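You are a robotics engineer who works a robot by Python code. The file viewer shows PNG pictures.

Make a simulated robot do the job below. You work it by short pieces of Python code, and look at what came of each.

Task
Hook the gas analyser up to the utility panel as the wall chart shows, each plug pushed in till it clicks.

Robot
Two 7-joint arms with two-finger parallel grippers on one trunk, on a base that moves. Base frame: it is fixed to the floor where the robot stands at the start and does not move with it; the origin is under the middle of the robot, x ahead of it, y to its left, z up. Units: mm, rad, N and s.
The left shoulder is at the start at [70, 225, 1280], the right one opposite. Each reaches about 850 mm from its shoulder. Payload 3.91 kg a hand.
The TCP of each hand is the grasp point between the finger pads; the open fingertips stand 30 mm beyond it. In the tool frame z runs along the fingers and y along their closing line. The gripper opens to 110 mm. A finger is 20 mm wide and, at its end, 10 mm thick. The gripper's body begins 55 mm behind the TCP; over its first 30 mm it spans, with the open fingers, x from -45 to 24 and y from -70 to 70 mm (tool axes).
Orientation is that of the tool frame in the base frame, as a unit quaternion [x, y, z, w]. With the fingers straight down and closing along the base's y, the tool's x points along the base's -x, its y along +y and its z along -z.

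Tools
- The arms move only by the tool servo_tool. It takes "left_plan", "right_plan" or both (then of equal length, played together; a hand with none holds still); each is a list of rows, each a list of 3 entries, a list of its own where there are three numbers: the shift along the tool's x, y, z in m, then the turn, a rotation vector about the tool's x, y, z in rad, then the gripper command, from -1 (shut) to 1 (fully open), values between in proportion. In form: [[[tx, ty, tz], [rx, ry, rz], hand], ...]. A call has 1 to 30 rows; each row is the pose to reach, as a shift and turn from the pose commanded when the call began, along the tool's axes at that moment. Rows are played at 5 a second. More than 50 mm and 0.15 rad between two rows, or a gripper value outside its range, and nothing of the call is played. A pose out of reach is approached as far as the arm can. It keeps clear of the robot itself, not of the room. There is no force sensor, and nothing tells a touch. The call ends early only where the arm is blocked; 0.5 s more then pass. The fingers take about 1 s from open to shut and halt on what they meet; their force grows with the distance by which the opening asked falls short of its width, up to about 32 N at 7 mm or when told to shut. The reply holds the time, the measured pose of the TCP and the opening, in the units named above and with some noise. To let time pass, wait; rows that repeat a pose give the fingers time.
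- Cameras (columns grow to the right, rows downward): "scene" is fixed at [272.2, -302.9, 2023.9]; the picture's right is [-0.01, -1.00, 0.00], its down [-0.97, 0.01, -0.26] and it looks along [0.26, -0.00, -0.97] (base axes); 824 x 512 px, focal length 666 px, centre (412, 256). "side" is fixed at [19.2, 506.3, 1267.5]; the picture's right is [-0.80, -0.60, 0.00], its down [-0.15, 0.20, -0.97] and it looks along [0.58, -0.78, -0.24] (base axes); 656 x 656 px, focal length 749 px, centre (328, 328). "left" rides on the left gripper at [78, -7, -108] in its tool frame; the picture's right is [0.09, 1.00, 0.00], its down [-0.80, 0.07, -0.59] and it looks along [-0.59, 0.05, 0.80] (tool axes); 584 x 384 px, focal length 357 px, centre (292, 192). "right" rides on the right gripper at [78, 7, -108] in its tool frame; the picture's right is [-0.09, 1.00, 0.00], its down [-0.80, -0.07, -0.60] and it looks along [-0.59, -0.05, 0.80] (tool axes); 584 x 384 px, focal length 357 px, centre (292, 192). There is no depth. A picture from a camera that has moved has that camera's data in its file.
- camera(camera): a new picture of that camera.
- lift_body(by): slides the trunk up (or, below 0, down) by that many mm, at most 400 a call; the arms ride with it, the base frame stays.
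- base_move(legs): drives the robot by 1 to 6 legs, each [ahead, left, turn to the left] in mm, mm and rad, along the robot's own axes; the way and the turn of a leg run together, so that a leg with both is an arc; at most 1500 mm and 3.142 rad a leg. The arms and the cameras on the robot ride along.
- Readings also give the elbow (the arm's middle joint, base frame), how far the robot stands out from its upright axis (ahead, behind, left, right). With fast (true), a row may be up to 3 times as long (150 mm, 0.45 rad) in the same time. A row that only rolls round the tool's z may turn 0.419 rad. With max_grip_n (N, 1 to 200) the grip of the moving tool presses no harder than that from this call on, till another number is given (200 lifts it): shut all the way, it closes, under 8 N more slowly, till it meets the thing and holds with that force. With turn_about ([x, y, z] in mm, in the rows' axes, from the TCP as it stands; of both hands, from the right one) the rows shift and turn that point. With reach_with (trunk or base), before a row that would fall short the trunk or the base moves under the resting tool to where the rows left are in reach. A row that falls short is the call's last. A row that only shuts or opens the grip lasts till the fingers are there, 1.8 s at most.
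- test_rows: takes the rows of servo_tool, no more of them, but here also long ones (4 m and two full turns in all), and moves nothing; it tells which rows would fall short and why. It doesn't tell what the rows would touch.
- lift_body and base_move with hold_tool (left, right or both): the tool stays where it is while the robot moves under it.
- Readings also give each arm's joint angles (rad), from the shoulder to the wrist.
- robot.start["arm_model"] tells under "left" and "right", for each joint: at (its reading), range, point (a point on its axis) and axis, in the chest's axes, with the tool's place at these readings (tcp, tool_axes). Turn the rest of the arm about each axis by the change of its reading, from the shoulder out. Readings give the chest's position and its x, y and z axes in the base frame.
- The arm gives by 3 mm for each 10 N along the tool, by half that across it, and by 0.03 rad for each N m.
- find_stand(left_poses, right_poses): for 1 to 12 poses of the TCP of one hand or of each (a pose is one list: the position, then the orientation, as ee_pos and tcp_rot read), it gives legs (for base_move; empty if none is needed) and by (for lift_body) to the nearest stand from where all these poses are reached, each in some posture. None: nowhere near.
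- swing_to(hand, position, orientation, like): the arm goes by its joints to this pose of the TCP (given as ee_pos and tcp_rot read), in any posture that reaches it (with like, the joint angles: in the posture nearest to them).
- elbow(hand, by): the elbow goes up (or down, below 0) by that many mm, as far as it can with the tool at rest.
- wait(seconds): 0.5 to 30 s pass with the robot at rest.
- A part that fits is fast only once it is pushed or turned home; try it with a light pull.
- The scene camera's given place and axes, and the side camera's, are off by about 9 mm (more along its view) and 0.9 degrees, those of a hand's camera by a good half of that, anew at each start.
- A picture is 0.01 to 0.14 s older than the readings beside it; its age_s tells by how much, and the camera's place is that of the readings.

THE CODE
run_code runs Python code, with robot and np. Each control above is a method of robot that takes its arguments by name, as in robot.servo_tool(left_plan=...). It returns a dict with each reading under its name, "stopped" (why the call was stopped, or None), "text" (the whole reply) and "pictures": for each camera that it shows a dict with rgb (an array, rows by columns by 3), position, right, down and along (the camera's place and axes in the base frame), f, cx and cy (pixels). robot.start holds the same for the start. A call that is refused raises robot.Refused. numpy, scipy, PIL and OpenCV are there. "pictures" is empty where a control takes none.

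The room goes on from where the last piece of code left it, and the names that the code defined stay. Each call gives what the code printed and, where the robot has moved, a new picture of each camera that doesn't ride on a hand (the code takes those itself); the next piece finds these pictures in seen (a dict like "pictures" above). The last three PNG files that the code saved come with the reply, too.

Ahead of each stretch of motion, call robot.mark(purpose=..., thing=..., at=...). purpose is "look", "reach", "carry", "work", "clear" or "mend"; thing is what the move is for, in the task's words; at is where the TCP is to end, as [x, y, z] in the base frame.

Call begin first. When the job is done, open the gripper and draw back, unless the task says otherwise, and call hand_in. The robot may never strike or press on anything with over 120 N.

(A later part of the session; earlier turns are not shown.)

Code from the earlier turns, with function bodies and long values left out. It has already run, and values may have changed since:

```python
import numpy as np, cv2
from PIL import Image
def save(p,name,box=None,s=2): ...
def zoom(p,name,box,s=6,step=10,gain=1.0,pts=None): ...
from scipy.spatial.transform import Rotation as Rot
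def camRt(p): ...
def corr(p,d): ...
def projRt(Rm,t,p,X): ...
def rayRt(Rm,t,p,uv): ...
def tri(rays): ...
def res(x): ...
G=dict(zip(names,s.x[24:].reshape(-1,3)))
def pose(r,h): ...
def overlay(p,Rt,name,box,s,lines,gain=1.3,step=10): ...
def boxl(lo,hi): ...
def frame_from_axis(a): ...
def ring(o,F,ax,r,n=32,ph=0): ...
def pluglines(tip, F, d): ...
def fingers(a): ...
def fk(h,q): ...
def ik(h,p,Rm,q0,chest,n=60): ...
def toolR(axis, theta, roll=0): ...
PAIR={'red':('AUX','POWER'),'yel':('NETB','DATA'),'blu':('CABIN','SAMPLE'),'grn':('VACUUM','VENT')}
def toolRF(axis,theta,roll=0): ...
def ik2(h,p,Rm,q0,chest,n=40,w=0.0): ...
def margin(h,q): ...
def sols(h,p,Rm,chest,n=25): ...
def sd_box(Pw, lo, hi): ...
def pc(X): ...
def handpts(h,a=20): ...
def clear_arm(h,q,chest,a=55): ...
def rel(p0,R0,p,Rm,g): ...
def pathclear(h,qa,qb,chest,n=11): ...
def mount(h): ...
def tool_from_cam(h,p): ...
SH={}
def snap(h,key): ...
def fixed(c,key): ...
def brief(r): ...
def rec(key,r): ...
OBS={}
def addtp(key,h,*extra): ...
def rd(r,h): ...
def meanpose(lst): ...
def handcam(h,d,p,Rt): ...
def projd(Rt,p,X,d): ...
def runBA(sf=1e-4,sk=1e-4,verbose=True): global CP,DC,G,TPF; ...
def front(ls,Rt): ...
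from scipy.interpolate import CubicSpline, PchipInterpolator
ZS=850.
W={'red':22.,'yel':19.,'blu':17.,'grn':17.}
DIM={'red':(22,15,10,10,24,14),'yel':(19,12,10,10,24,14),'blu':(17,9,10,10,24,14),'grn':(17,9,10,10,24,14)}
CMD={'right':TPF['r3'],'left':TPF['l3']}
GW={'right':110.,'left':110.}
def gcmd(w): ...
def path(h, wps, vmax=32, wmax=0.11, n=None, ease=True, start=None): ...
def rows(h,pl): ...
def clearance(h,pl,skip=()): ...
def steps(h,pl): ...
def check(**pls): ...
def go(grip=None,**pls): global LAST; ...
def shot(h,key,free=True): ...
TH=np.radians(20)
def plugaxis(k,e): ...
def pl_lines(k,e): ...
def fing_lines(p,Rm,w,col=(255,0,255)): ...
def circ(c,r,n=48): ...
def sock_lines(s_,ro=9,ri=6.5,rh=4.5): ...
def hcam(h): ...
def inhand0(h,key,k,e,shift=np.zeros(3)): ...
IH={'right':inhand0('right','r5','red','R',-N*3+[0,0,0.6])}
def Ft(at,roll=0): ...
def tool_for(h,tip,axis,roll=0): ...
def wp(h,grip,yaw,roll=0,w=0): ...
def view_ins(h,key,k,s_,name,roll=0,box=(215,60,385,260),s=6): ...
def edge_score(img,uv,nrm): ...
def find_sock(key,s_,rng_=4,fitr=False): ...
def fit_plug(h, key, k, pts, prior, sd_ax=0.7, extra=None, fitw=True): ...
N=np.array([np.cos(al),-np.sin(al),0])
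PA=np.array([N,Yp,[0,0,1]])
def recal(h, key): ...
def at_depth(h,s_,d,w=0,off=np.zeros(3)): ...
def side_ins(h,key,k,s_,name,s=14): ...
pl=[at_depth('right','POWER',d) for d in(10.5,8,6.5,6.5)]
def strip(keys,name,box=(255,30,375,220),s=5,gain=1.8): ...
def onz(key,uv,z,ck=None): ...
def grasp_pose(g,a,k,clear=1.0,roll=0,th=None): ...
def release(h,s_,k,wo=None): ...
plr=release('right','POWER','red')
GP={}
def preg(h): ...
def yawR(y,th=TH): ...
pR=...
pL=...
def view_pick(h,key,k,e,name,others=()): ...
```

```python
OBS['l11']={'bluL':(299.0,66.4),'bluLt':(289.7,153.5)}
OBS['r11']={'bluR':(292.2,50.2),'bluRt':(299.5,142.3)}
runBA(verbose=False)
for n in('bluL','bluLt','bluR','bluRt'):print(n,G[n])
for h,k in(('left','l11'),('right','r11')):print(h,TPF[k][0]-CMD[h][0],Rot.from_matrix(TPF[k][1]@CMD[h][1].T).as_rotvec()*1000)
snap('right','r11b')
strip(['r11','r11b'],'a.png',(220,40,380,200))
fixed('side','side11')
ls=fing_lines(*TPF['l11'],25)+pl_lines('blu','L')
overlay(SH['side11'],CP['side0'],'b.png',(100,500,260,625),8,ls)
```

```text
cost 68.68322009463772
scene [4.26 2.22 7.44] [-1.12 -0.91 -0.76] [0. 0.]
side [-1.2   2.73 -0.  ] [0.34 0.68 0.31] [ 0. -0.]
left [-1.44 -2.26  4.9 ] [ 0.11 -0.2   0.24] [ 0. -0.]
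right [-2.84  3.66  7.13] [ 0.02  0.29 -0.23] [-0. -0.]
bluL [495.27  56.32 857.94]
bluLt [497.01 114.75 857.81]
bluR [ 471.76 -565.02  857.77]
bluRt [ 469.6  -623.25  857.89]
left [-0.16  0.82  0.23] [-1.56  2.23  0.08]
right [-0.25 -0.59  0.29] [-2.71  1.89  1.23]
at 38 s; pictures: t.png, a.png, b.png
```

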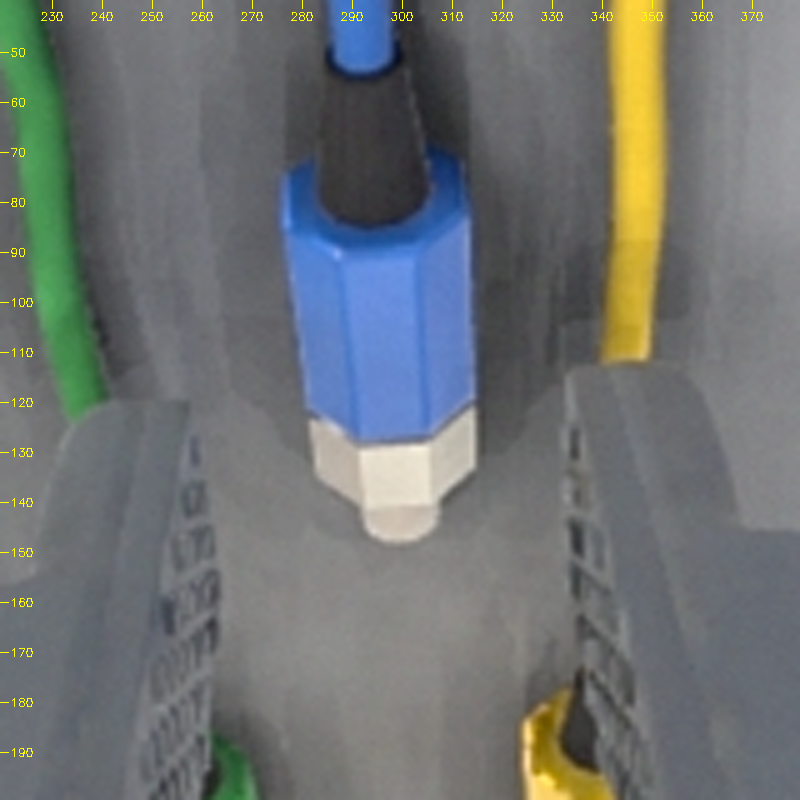

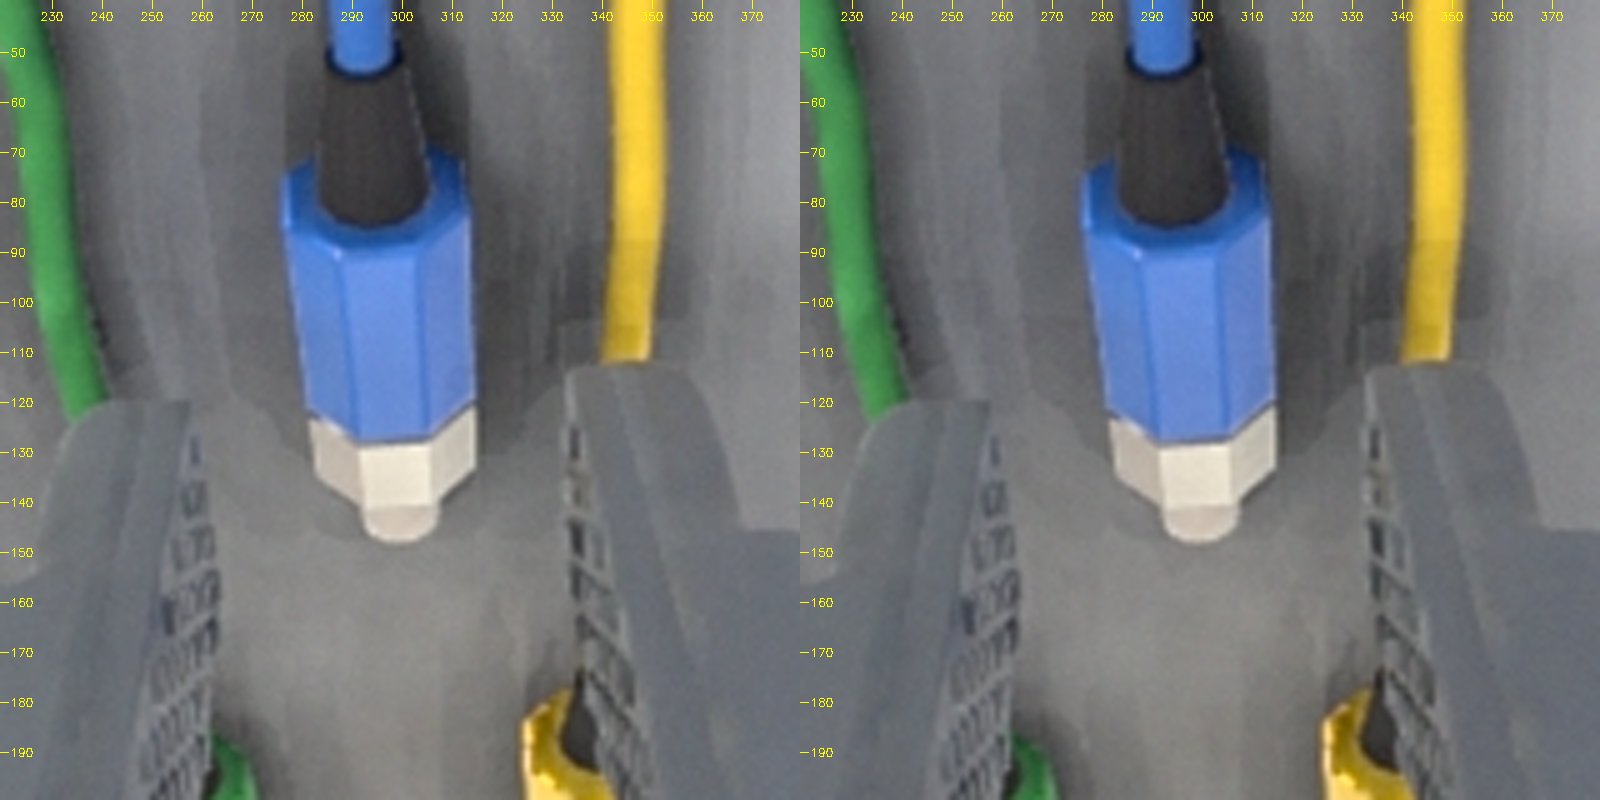

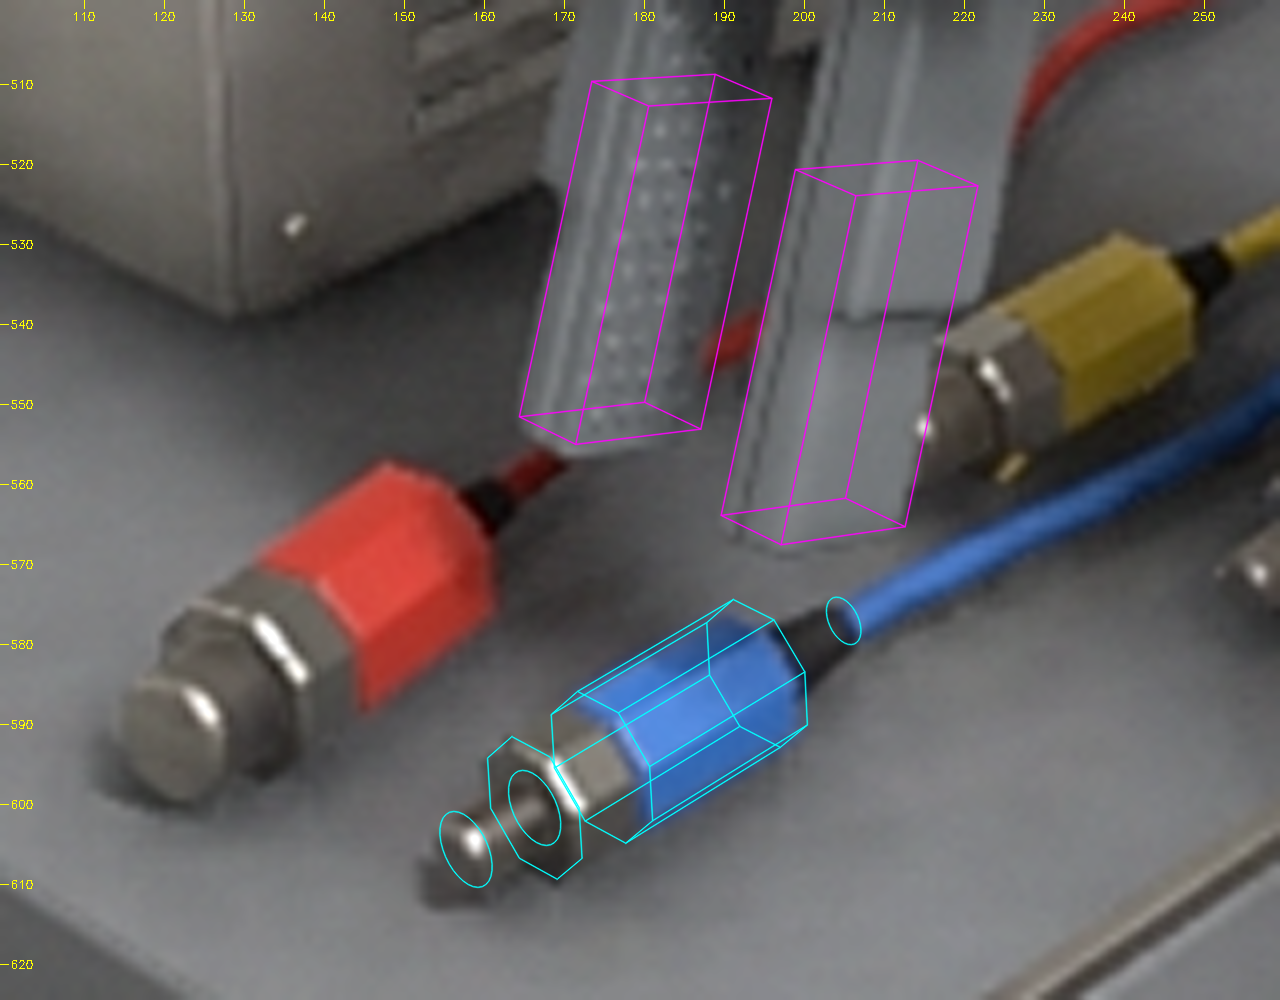

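```python
def strip(keys,name,box=(255,30,375,220),s=5,gain=1.8):
    ims=[]
    for k in keys:
        zoom(SH[k],'/tmp/t.bmp',box,s,gain=gain);ims.append(np.array(Image.open('/tmp/t.bmp')))
    Image.fromarray(np.hstack(ims)).save(name)
W['blu']=W['grn']=16.2;DIM['blu']=DIM['grn']=(16.2,8.5,10,10,24,14)
def recal_pos(h,key):
    d=TPF[key][0]-CMD[h][0];CMD[h]=(TPF[key][0].copy(),CMD[h][1]);print('recal',h,d.round(2))
recal_pos('left','l11');recal_pos('right','r11')
pls={}
for h,e,wo in(('left','L',25),('right','R',21.8)):
    g,a=plugaxis('blu',e);p,Rm=grasp_pose(g,a,'blu',clear=1.1);GP[h]=(p,Rm,a)
    pl=path(h,[(p+[0,0,14]-a*1.5,Rm,wo),(p,Rm,wo)],n=6)
    pls[h]=[(a_,b_,wo) for a_,b_,c_ in pl]+[(p,Rm,0)]
    print(h,p,clearance(h,pls[h][:-1]))
robot.mark(purpose='reach',thing='blue hose, both plugs',at=GP['left'][0].round().tolist())
go(**pls);shot('left','l12');shot('right','r12')
def view_hand(h,key,k,name=None,roll=0,box=(235,60,355,220),s=7):
    ls=pluglines(IH[h][0],Ft(IH[h][1],roll),DIM[k])[:6]
    overlay(SH[key],hcam(h),'/tmp/t.bmp',box,s,ls,gain=1.8);return np.array(Image.open('/tmp/t.bmp'))
IH['left']=inhand0('left','l12','blu','L');IH['right']=inhand0('right','r12','blu','R');print(IH)
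Image.fromarray(np.hstack([view_hand('left','l12','blu'),view_hand('right','r12','blu')])).save('a.png')
```

```text
recal left [-0.16  0.82  0.23]
recal right [-0.25 -0.59  0.29]
left [495.79  73.58 882.71] {'shelf': (1.1, 'f', 5)}
right [ 471.12 -582.18  882.71] {'shelf': (1.1, 'f', 5)}
stopped: None clock 40.9 chest [4.8, -267.8, 1399.3]
  left err [-0.6  0.9 -0.9] [-1.9  5.9 -3.7] grip 15.6 q [0.171, 0.325, -0.209, 1.349, -0.065, -1.499, 1.754] elbow [136.6, 50.9, 1118.3]
  right err [ 1.   0.1 -0.4] [ 2.2 -2.9  4.6] grip 15.6 q [0.122, 0.333, -0.195, 1.428, -0.414, -1.55, 2.176] elbow [128.2, -586.3, 1117.4]
   l12 cam err [0.1 1.1 0.6] [-2.6  5.2 -1.2]
   r12 cam err [-0.4  0.3 -1.1] [ 1.4 -1.2  3.4]
{'right': (array([-30.31,   0.  ,  36.83]), array([-0.94,  0.  ,  0.34])), 'left': (array([-29.7 ,   0.  ,  36.91]), array([-0.94,  0.  ,  0.34]))}
at 41 s; pictures: scene, side, a.png
```

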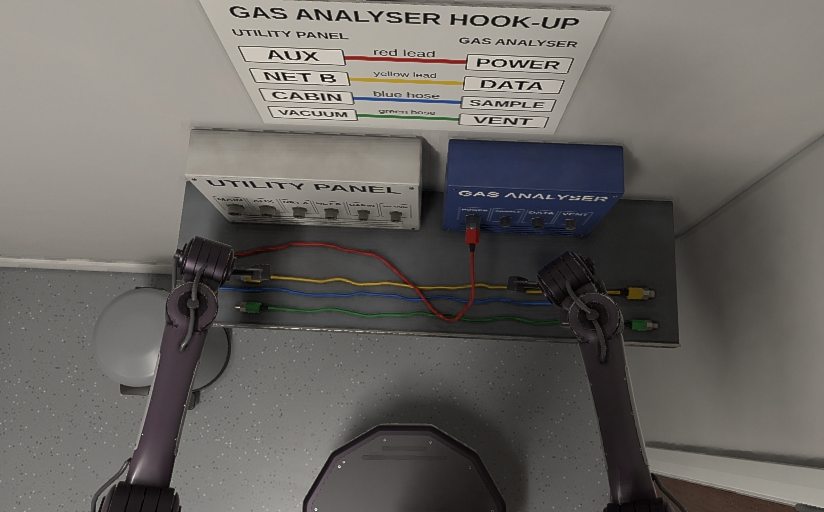

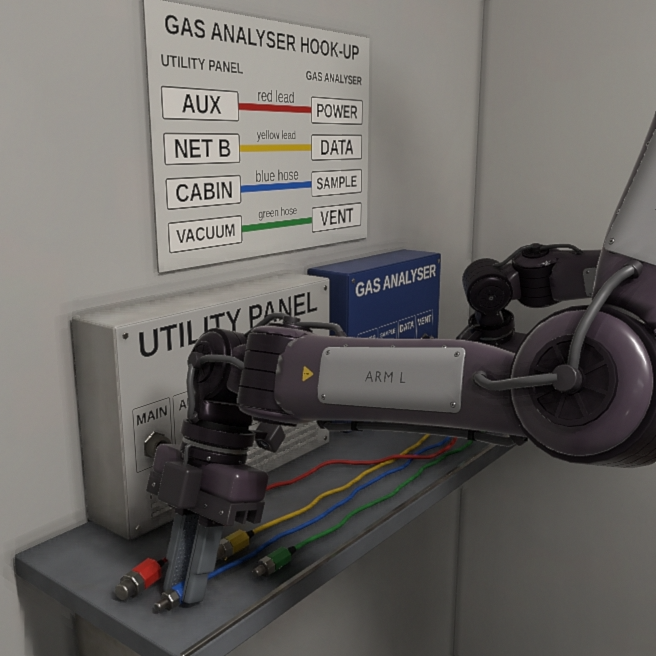

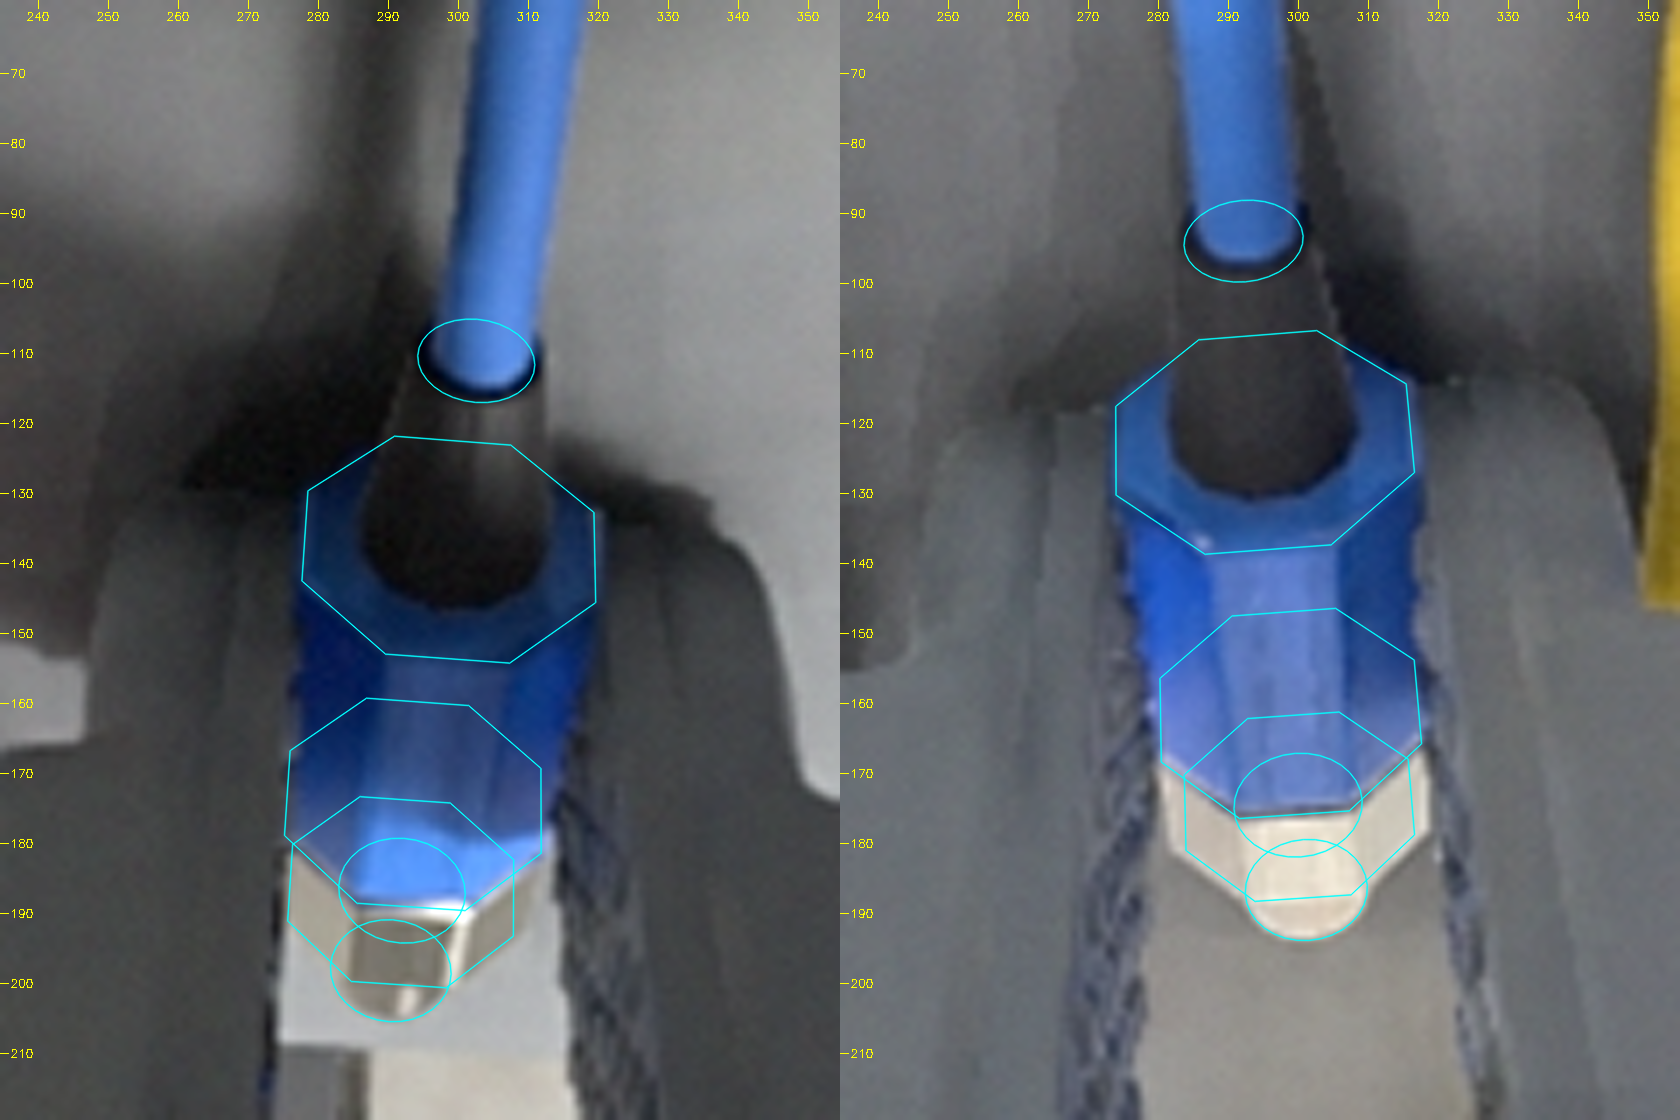

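```python
def timed(h,wps,ts,n):
    wps=[(*CMD[h],GW[h])]+list(wps);ts=np.r_[0,ts]/ts[-1]
    Pp=np.array([w[0] for w in wps]);Rs=Rot.from_matrix([w[1] for w in wps]);rv=(Rs*Rs[0].inv()).as_rotvec()
    def spl(Y):
        f=PchipInterpolator(ts,Y);d=f.derivative()(ts);d[0]*=0.3;d[-1]*=0.2
        from scipy.interpolate import CubicHermiteSpline
        return CubicHermiteSpline(ts,Y,d)
    fp,fr=spl(Pp),spl(rv);o=[]
    for x in np.linspace(0,1,n+1)[1:]:
        o.append((fp(x),(Rot.from_rotvec(fr(x))*Rs[0]).as_matrix(),float(wps[min(np.searchsorted(ts,x-1e-9),len(wps)-1)][2])))
    return o
def gripnow(h): return CMD[h][0]+CMD[h][1]@(IH[h][0]-IH[h][1]*32)
H=np.pi/2;ts=[4,10,16,22,28]
gl,gr=gripnow('left'),gripnow('right');print(gl,gr)
pL=timed('left',[wp('left',gl+[-3,-2,45],H-0.03),wp('left',[452,58,965],1.1),wp('left',[435,-50,975],0.5),wp('left',[478,-178,958],0.1),at_depth('left','CABIN',-20)],ts,28)
pR=timed('right',[wp('right',gr+[-3,2,45],-H+0.03),wp('right',[430,-572,965],-1.1),wp('right',[420,-515,975],-0.5),wp('right',[470,-455,958],-0.1),at_depth('right','SAMPLE',-20)],ts,28)
check(left=pL,right=pR)
def boots(pL,pR):
    b=lambda h,x:x[0]+x[1]@(IH[h][0]-IH[h][1]*58)
    return np.round([np.linalg.norm(b('left',l)-b('right',r)) for l,r in zip(pL,pR)])
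print(boots(pL,pR))
```

```text
[496.04  82.11 858.19] [ 470.78 -591.25  858.47]
left 28 rows (np.float64(26.4), 0.108) {'shelf': (8.1, 'f', 0)}
right 28 rows (np.float64(15.4), 0.108) {'shelf': (8.1, 'f', 0)}
every row is in reach
[622. 621. 619. 618. 615. 611. 606. 600. 592. 584. 571. 550. 525. 496. 468. 440. 411. 378. 344. 313. 287. 272. 263. 255. 248. 242. 239. 238.]
at 41 s; pictures: scene, side
```

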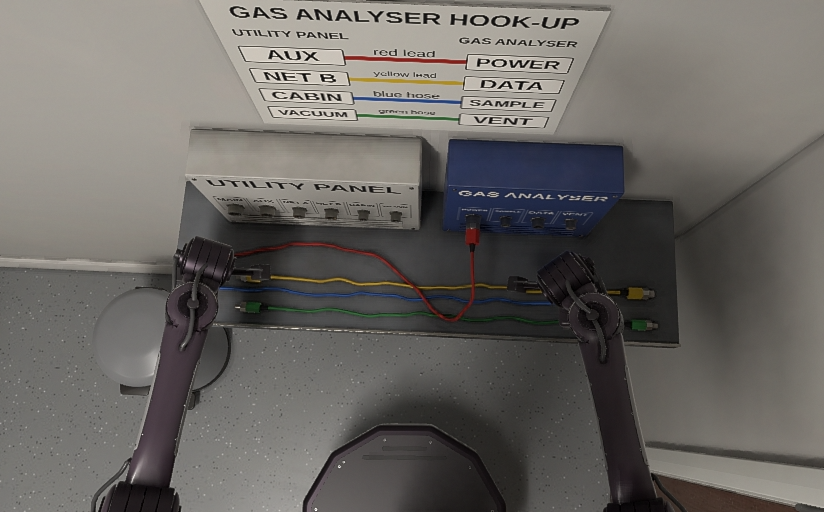

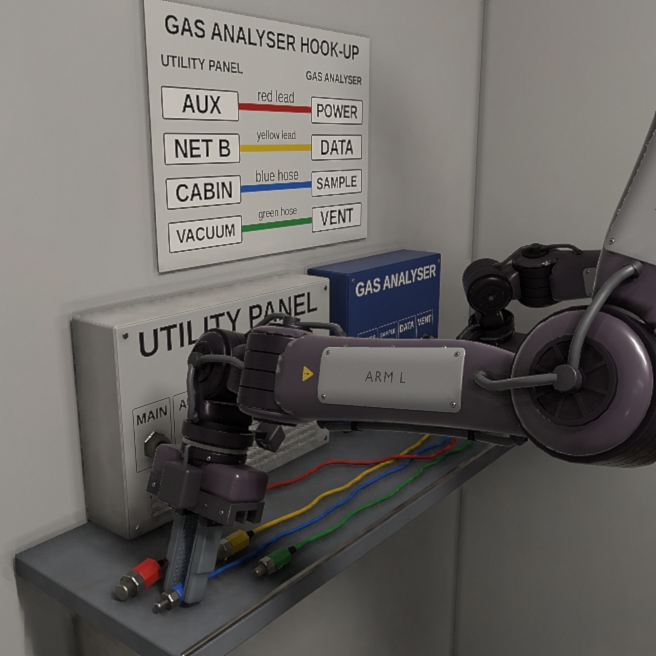

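```python
pL=timed('left',[wp('left',gl+[-2,-1,48],H-0.03),wp('left',[445,66,972],1.15),wp('left',[425,-45,978],0.52),wp('left',[476,-178,958],0.1),at_depth('left','CABIN',-20)],ts,28)
pR=timed('right',[wp('right',gr+[-2,1,48],-H+0.03),wp('right',[422,-582,972],-1.15),wp('right',[410,-520,978],-0.52),wp('right',[468,-455,958],-0.1),at_depth('right','SAMPLE',-20)],ts,28)
print(boots(pL,pR),steps('left',pL),steps('right',pR))
t=robot.test_rows(left_plan=rows('left',pL),right_plan=rows('right',pR))['text'];print(t)
if t.startswith('every'):
    robot.mark(purpose='carry',thing='blue hose, plugs to CABIN and SAMPLE',at=pL[-1][0].round().tolist())
    go(left=pL,right=pR);shot('left','l13');shot('right','r13')
    def both_ins(kl,kr,k,name,s=6,box=(225,70,375,245)):
        ims=[]
        for h,key,s_ in(('left',kl,PAIR[k][0]),('right',kr,PAIR[k][1])):
            view_ins(h,key,k,s_,'/tmp/t.bmp',box=box,s=s);ims.append(np.array(Image.open('/tmp/t.bmp')))
        Image.fromarray(np.hstack(ims)).save(name)
    def both_full(kl,kr,name): Image.fromarray(np.hstack([SH[kl]['rgb'],SH[kr]['rgb']])).resize((1752,576),Image.LANCZOS).save(name)
    both_ins('l13','r13','blu','a.png');both_full('l13','r13','b.png');side_ins('left','l13','blu','CABIN','c.png')
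```

```text
[622. 621. 621. 620. 619. 617. 614. 610. 606. 601. 590. 569. 541. 510. 479. 449. 419. 384. 348. 314. 288. 272. 263. 255. 248. 242. 239. 238.] (np.float64(28.0), 0.115) (np.float64(17.4), 0.115)
every row is in reach
stopped: None clock 47.7 chest [5.7, -267.9, 1400.7]
  left err [0.8 0.7 0. ] [-1.9  1.4  2.2] grip 15.6 q [0.291, 0.115, -0.471, 1.545, -0.562, -1.407, 1.002] elbow [171.9, -18.9, 1116.7]
  right err [ 0.5 -0.  -0.3] [ 0.6 -3.  -1.4] grip 15.6 q [0.202, 0.25, -0.192, 1.639, -0.993, -1.335, 1.251] elbow [149.3, -559.6, 1119.3]
   l13 cam err [ 1.7  0.3 -0.6] [0.9 1.  5.1]
   r13 cam err [ 1.   1.2 -1. ] [ 0.3 -3.2  0.2]
at 48 s; pictures: scene, side, a.png, b.png, c.png
```

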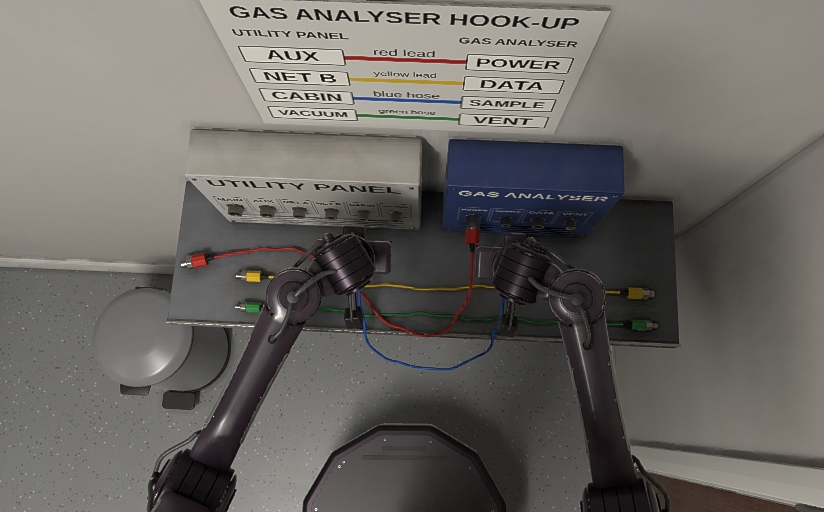

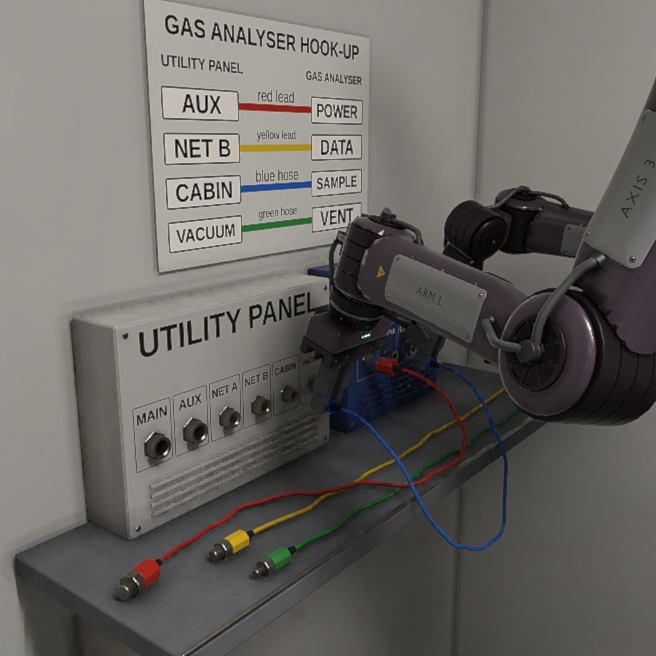

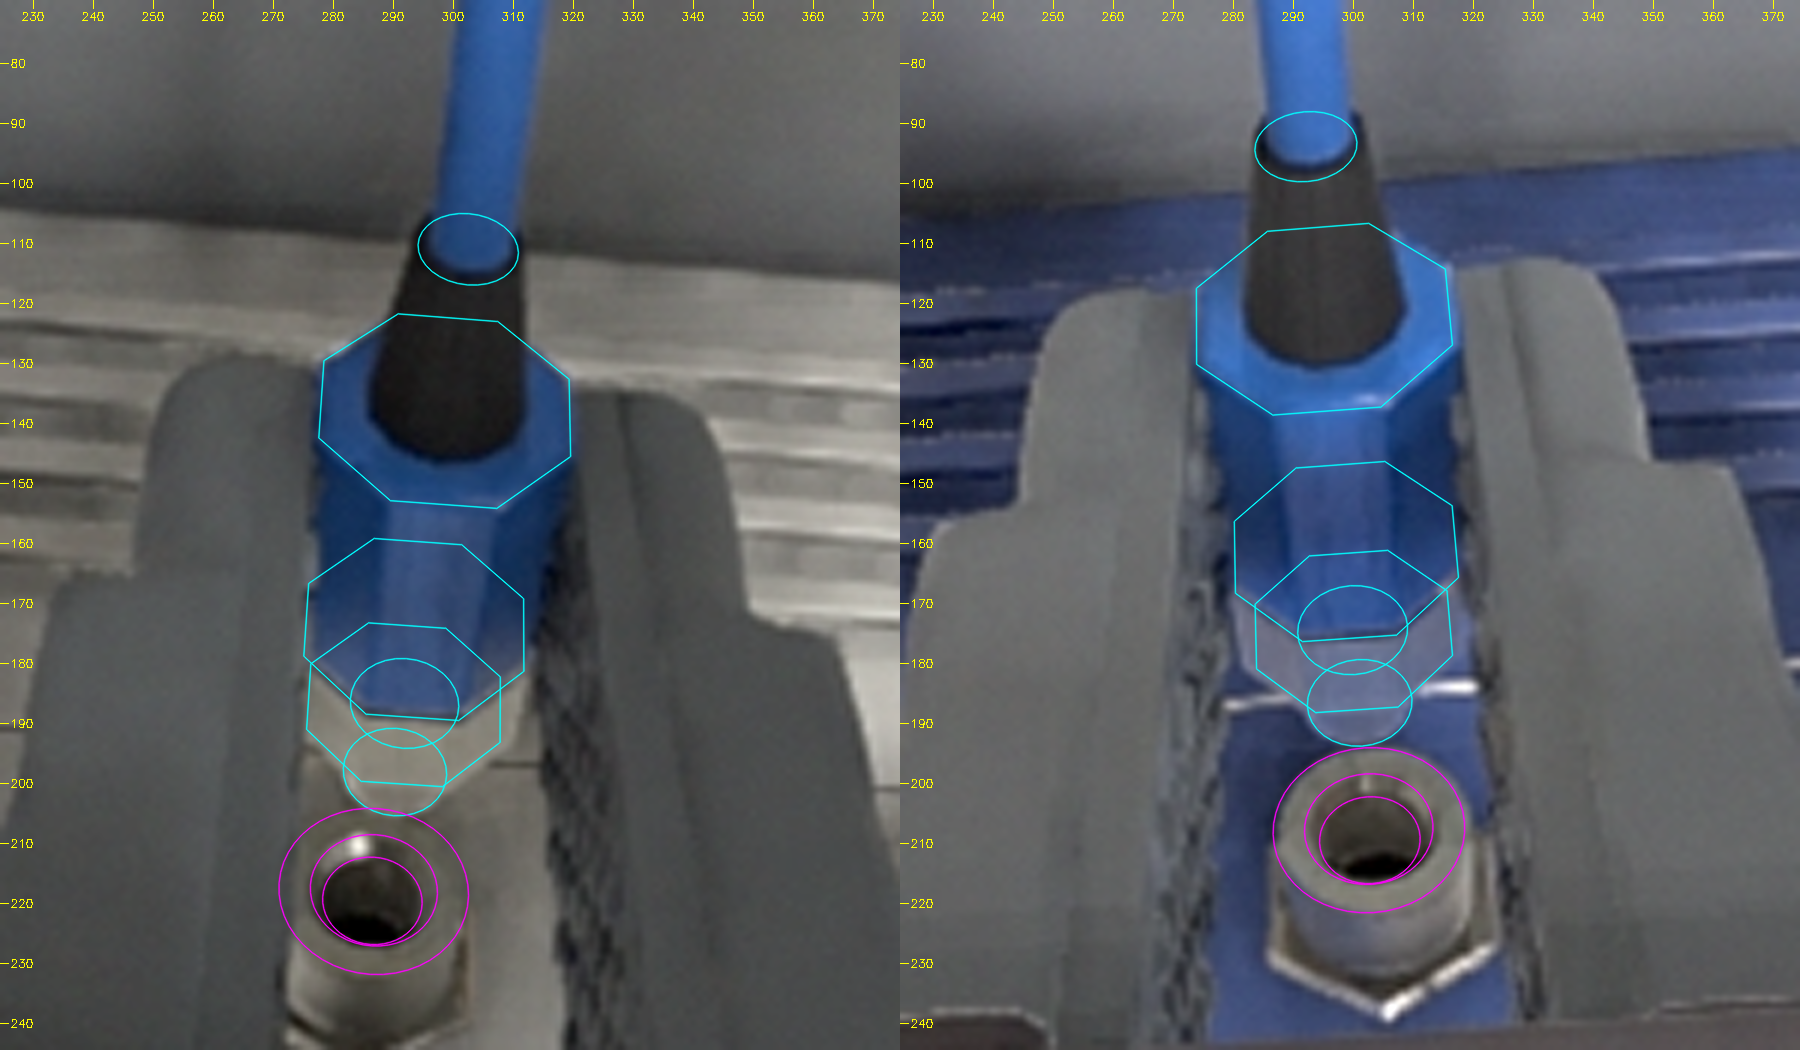

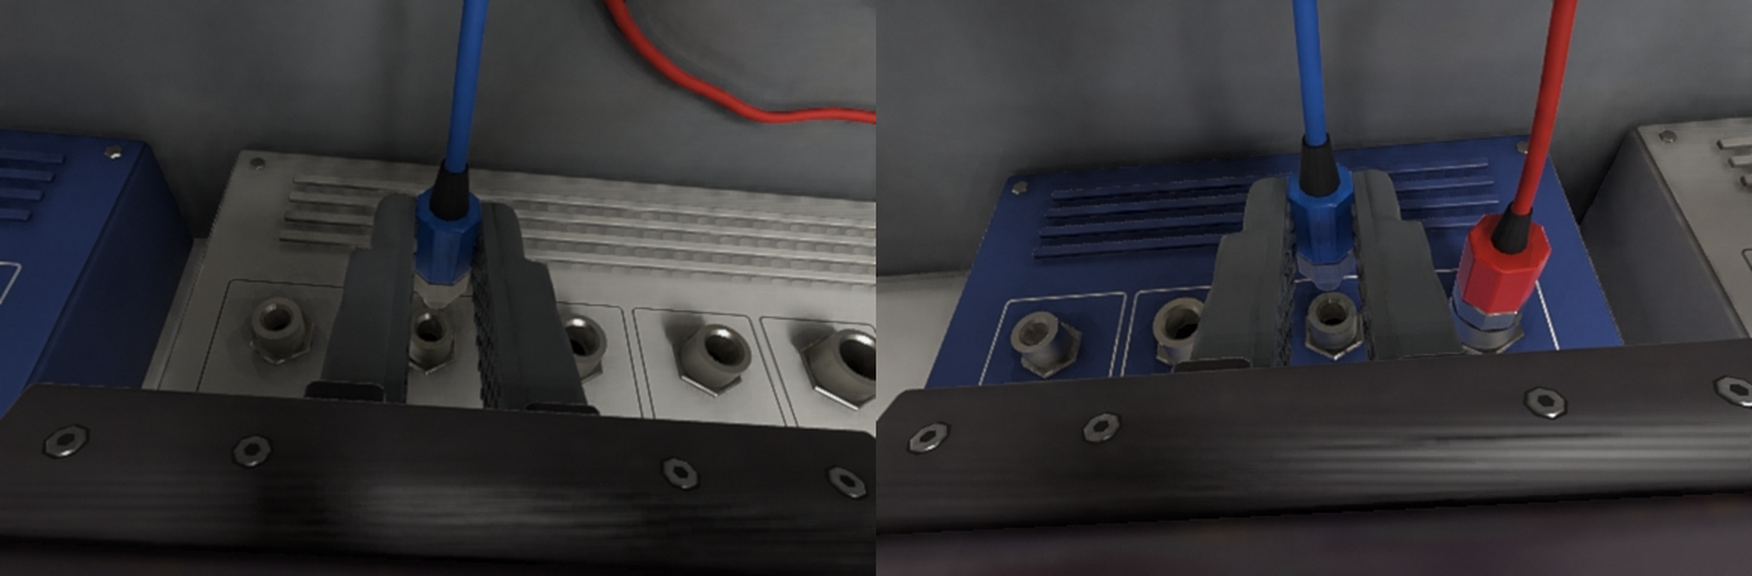

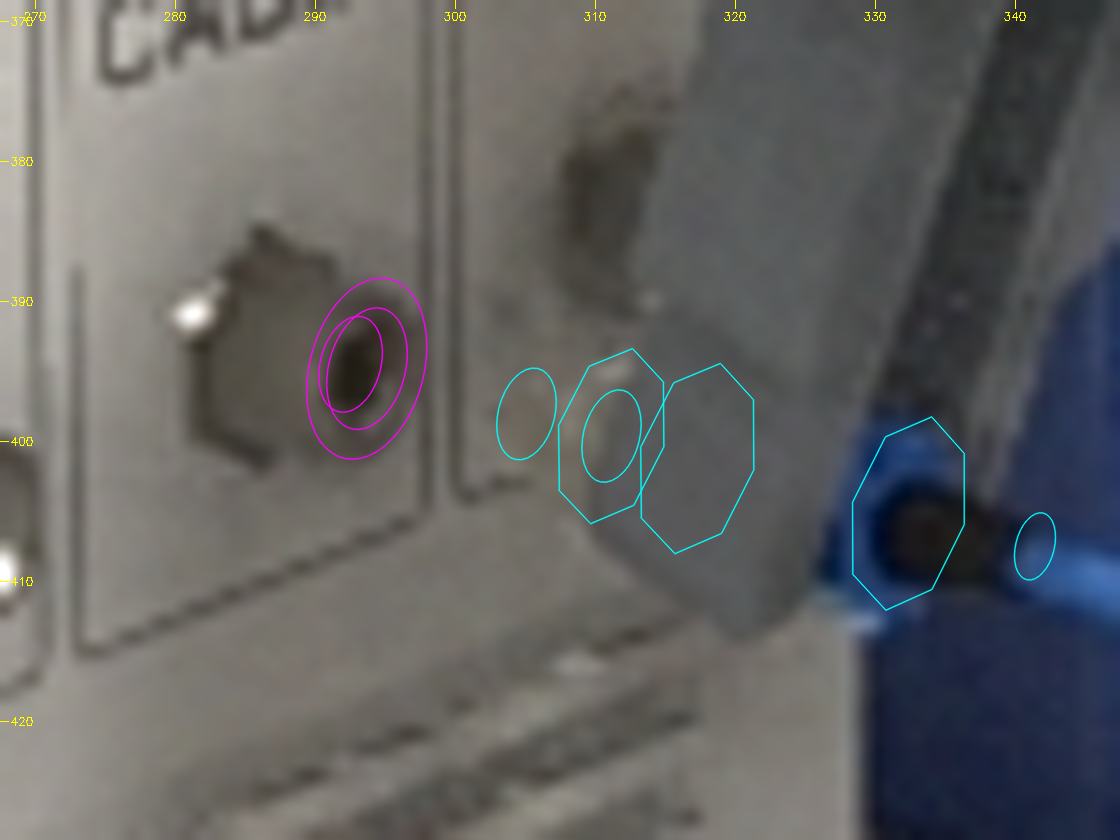

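```python
def find_screw(key,n,rad=4.5):
    c=projRt(*CP[key],SH[key],G[n]);return c
OBS['l13']={s_:find_sock('l13',s_) for s_ in('CABIN','VACUUM','NETA')}
OBS['r13']={s_:find_sock('r13',s_) for s_ in('SAMPLE','VENT')}
zoom(SH['l13'],'a.png',(50,80,330,260),5,gain=1.8,pts=list(OBS['l13'].values())+[find_screw('l13',n) for n in('U_BR','G_BL')])
zoom(SH['r13'],'b.png',(70,70,560,255),3.5,gain=1.8,pts=list(OBS['r13'].values())+[find_screw('r13',n) for n in('U_BR','G_BR')])
print([find_screw('l13',n) for n in('U_BR','G_BL')],[find_screw('r13',n) for n in('U_BR','G_BR')])
runBA(verbose=False)
def align(h,key,s_):
    p,Rm=TPF[key];print(h,'tip-socket',(PA@(p+Rm@IH[h][0]-G[s_])).round(2),'axis mrad',(PA@Rm@IH[h][1]*1000).round(1)[1:],'fit-cmd',(p-CMD[h][0]).round(2),'resid',{n:(projRt(*CP[key],SH[key],G[n])-uv).round(1).tolist() for n,uv in OBS[key].items()})
align('left','l13','CABIN');align('right','r13','SAMPLE')
```

```text
l13 CABIN shift [-0.25  0.5 ] score 7.6 r 8.5 5.7
   l13 VACUUM shift [-1.    0.25] score 9.5 r 8.5 5.7
   l13 NETA shift [0.25 0.75] score 10.9 r 10.3 7.5
   r13 SAMPLE shift [1. 0.] score 10.2 r 8.5 5.7
   r13 VENT shift [0.25 0.  ] score 11.0 r 8.5 5.7
[array([171.85, 108.05]), array([ 77.22, 101.03])] [array([526.08,  90.91]), array([ 95.09, 124.93])]
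cost 69.65701658674949
scene [4.24 2.42 7.72] [-1.11 -0.91 -0.75] [0. 0.]
side [-1.11  2.74  0.22] [0.35 0.68 0.32] [ 0. -0.]
left [-1.37 -2.28  5.05] [ 0.11 -0.22  0.22] [ 0. -0.]
right [-2.84  3.68  7.19] [ 0.03  0.28 -0.23] [-0. -0.]
left tip-socket [-19.17   0.55  -0.58] axis mrad [ 3.2 -1. ] fit-cmd [ 0.71  0.38 -0.35] resid {'CABIN': [-0.1, -0.0], 'VACUUM': [0.2, 0.1], 'NETA': [-0.0, -0.1]}
right tip-socket [-19.25  -0.15  -0.46] axis mrad [-0.4  2.4] fit-cmd [ 0.49 -0.04 -0.4 ] resid {'SAMPLE': [-0.2, 0.0], 'VENT': [0.1, 0.0]}
at 48 s; pictures: a.png, b.png
```

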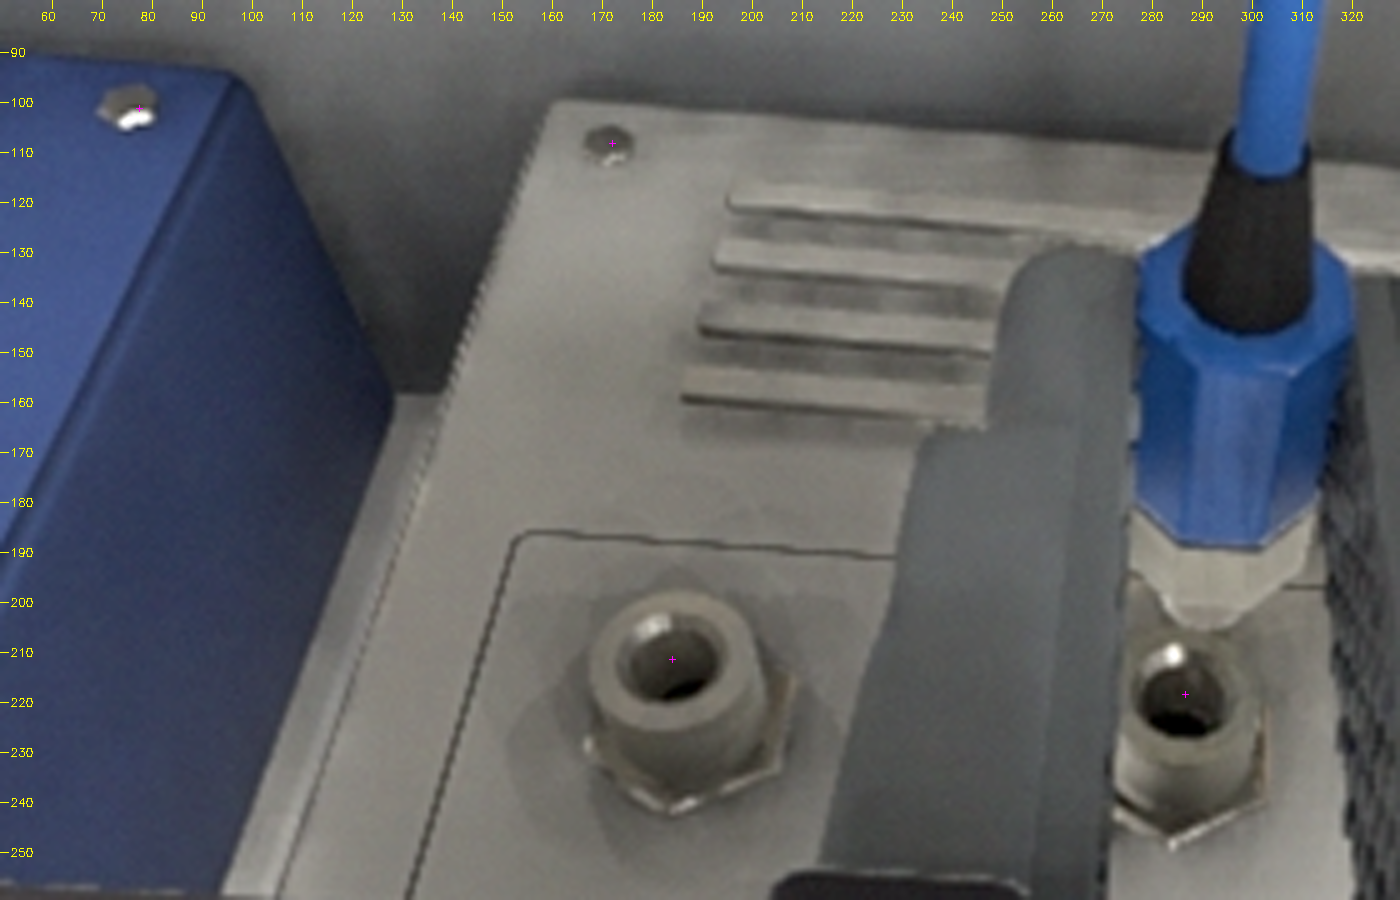

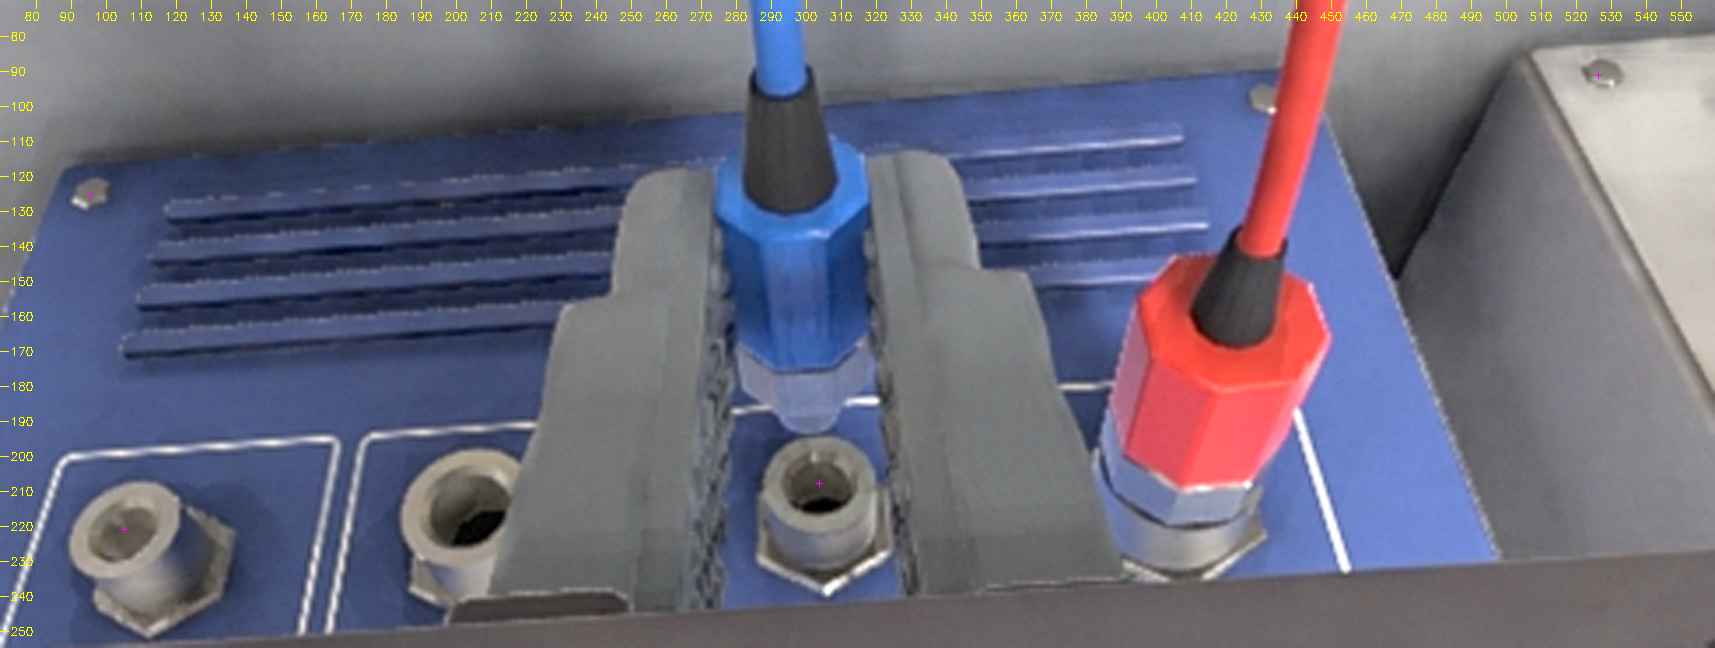

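```python
IH['left']=(IH['left'][0]+[0,0.3,0.1],IH['left'][1]);IH['right']=(IH['right'][0]+[0,0.2,0.2],IH['right'][1])
recal_pos('left','l13');recal_pos('right','r13')
PUSH=(-15,-9,-4,-1,1.5,4.5,8,11.5,14,15.5,15.5);PULL=(11.5,8,5.5,5.5)
def both_depths(k,ds): return dict(left=[at_depth('left',PAIR[k][0],d) for d in ds],right=[at_depth('right',PAIR[k][1],d) for d in ds])
robot.mark(purpose='work',thing='blue hose, plugs into CABIN and SAMPLE',at=at_depth('left','CABIN',10)[0].round().tolist())
go(**both_depths('blu',PUSH));shot('left','l14',free=False);shot('right','r14',free=False)
strip(['l14','r14'],'a.png',(240,80,360,235),7)
side_ins('left','l14','blu','CABIN','b.png')
```

```text
recal left [ 0.71  0.38 -0.35]
recal right [ 0.49 -0.04 -0.4 ]
stopped: None clock 50.1 chest [-1.4, -268.5, 1398.9]
  left err [-3.9  0.9 -0.1] [ 2.6 13.5  0.9] grip 15.6 q [0.408, 0.08, -0.461, 1.388, -0.618, -1.375, 1.028] elbow [204.7, -26.0, 1131.5]
  right err [-4.   0.9 -0.4] [-3.5  5.3 -0.1] grip 15.6 q [0.314, 0.236, -0.213, 1.497, -0.96, -1.314, 1.204] elbow [178.9, -559.8, 1125.6]
   l14 cam err [-5.1  1.4  0.3] [ 5.4 11.   2.3]
   r14 cam err [-4.5  1.7  1.2] [-2.4  4.3  0.6]
at 50 s; pictures: scene, side, a.png, b.png
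```

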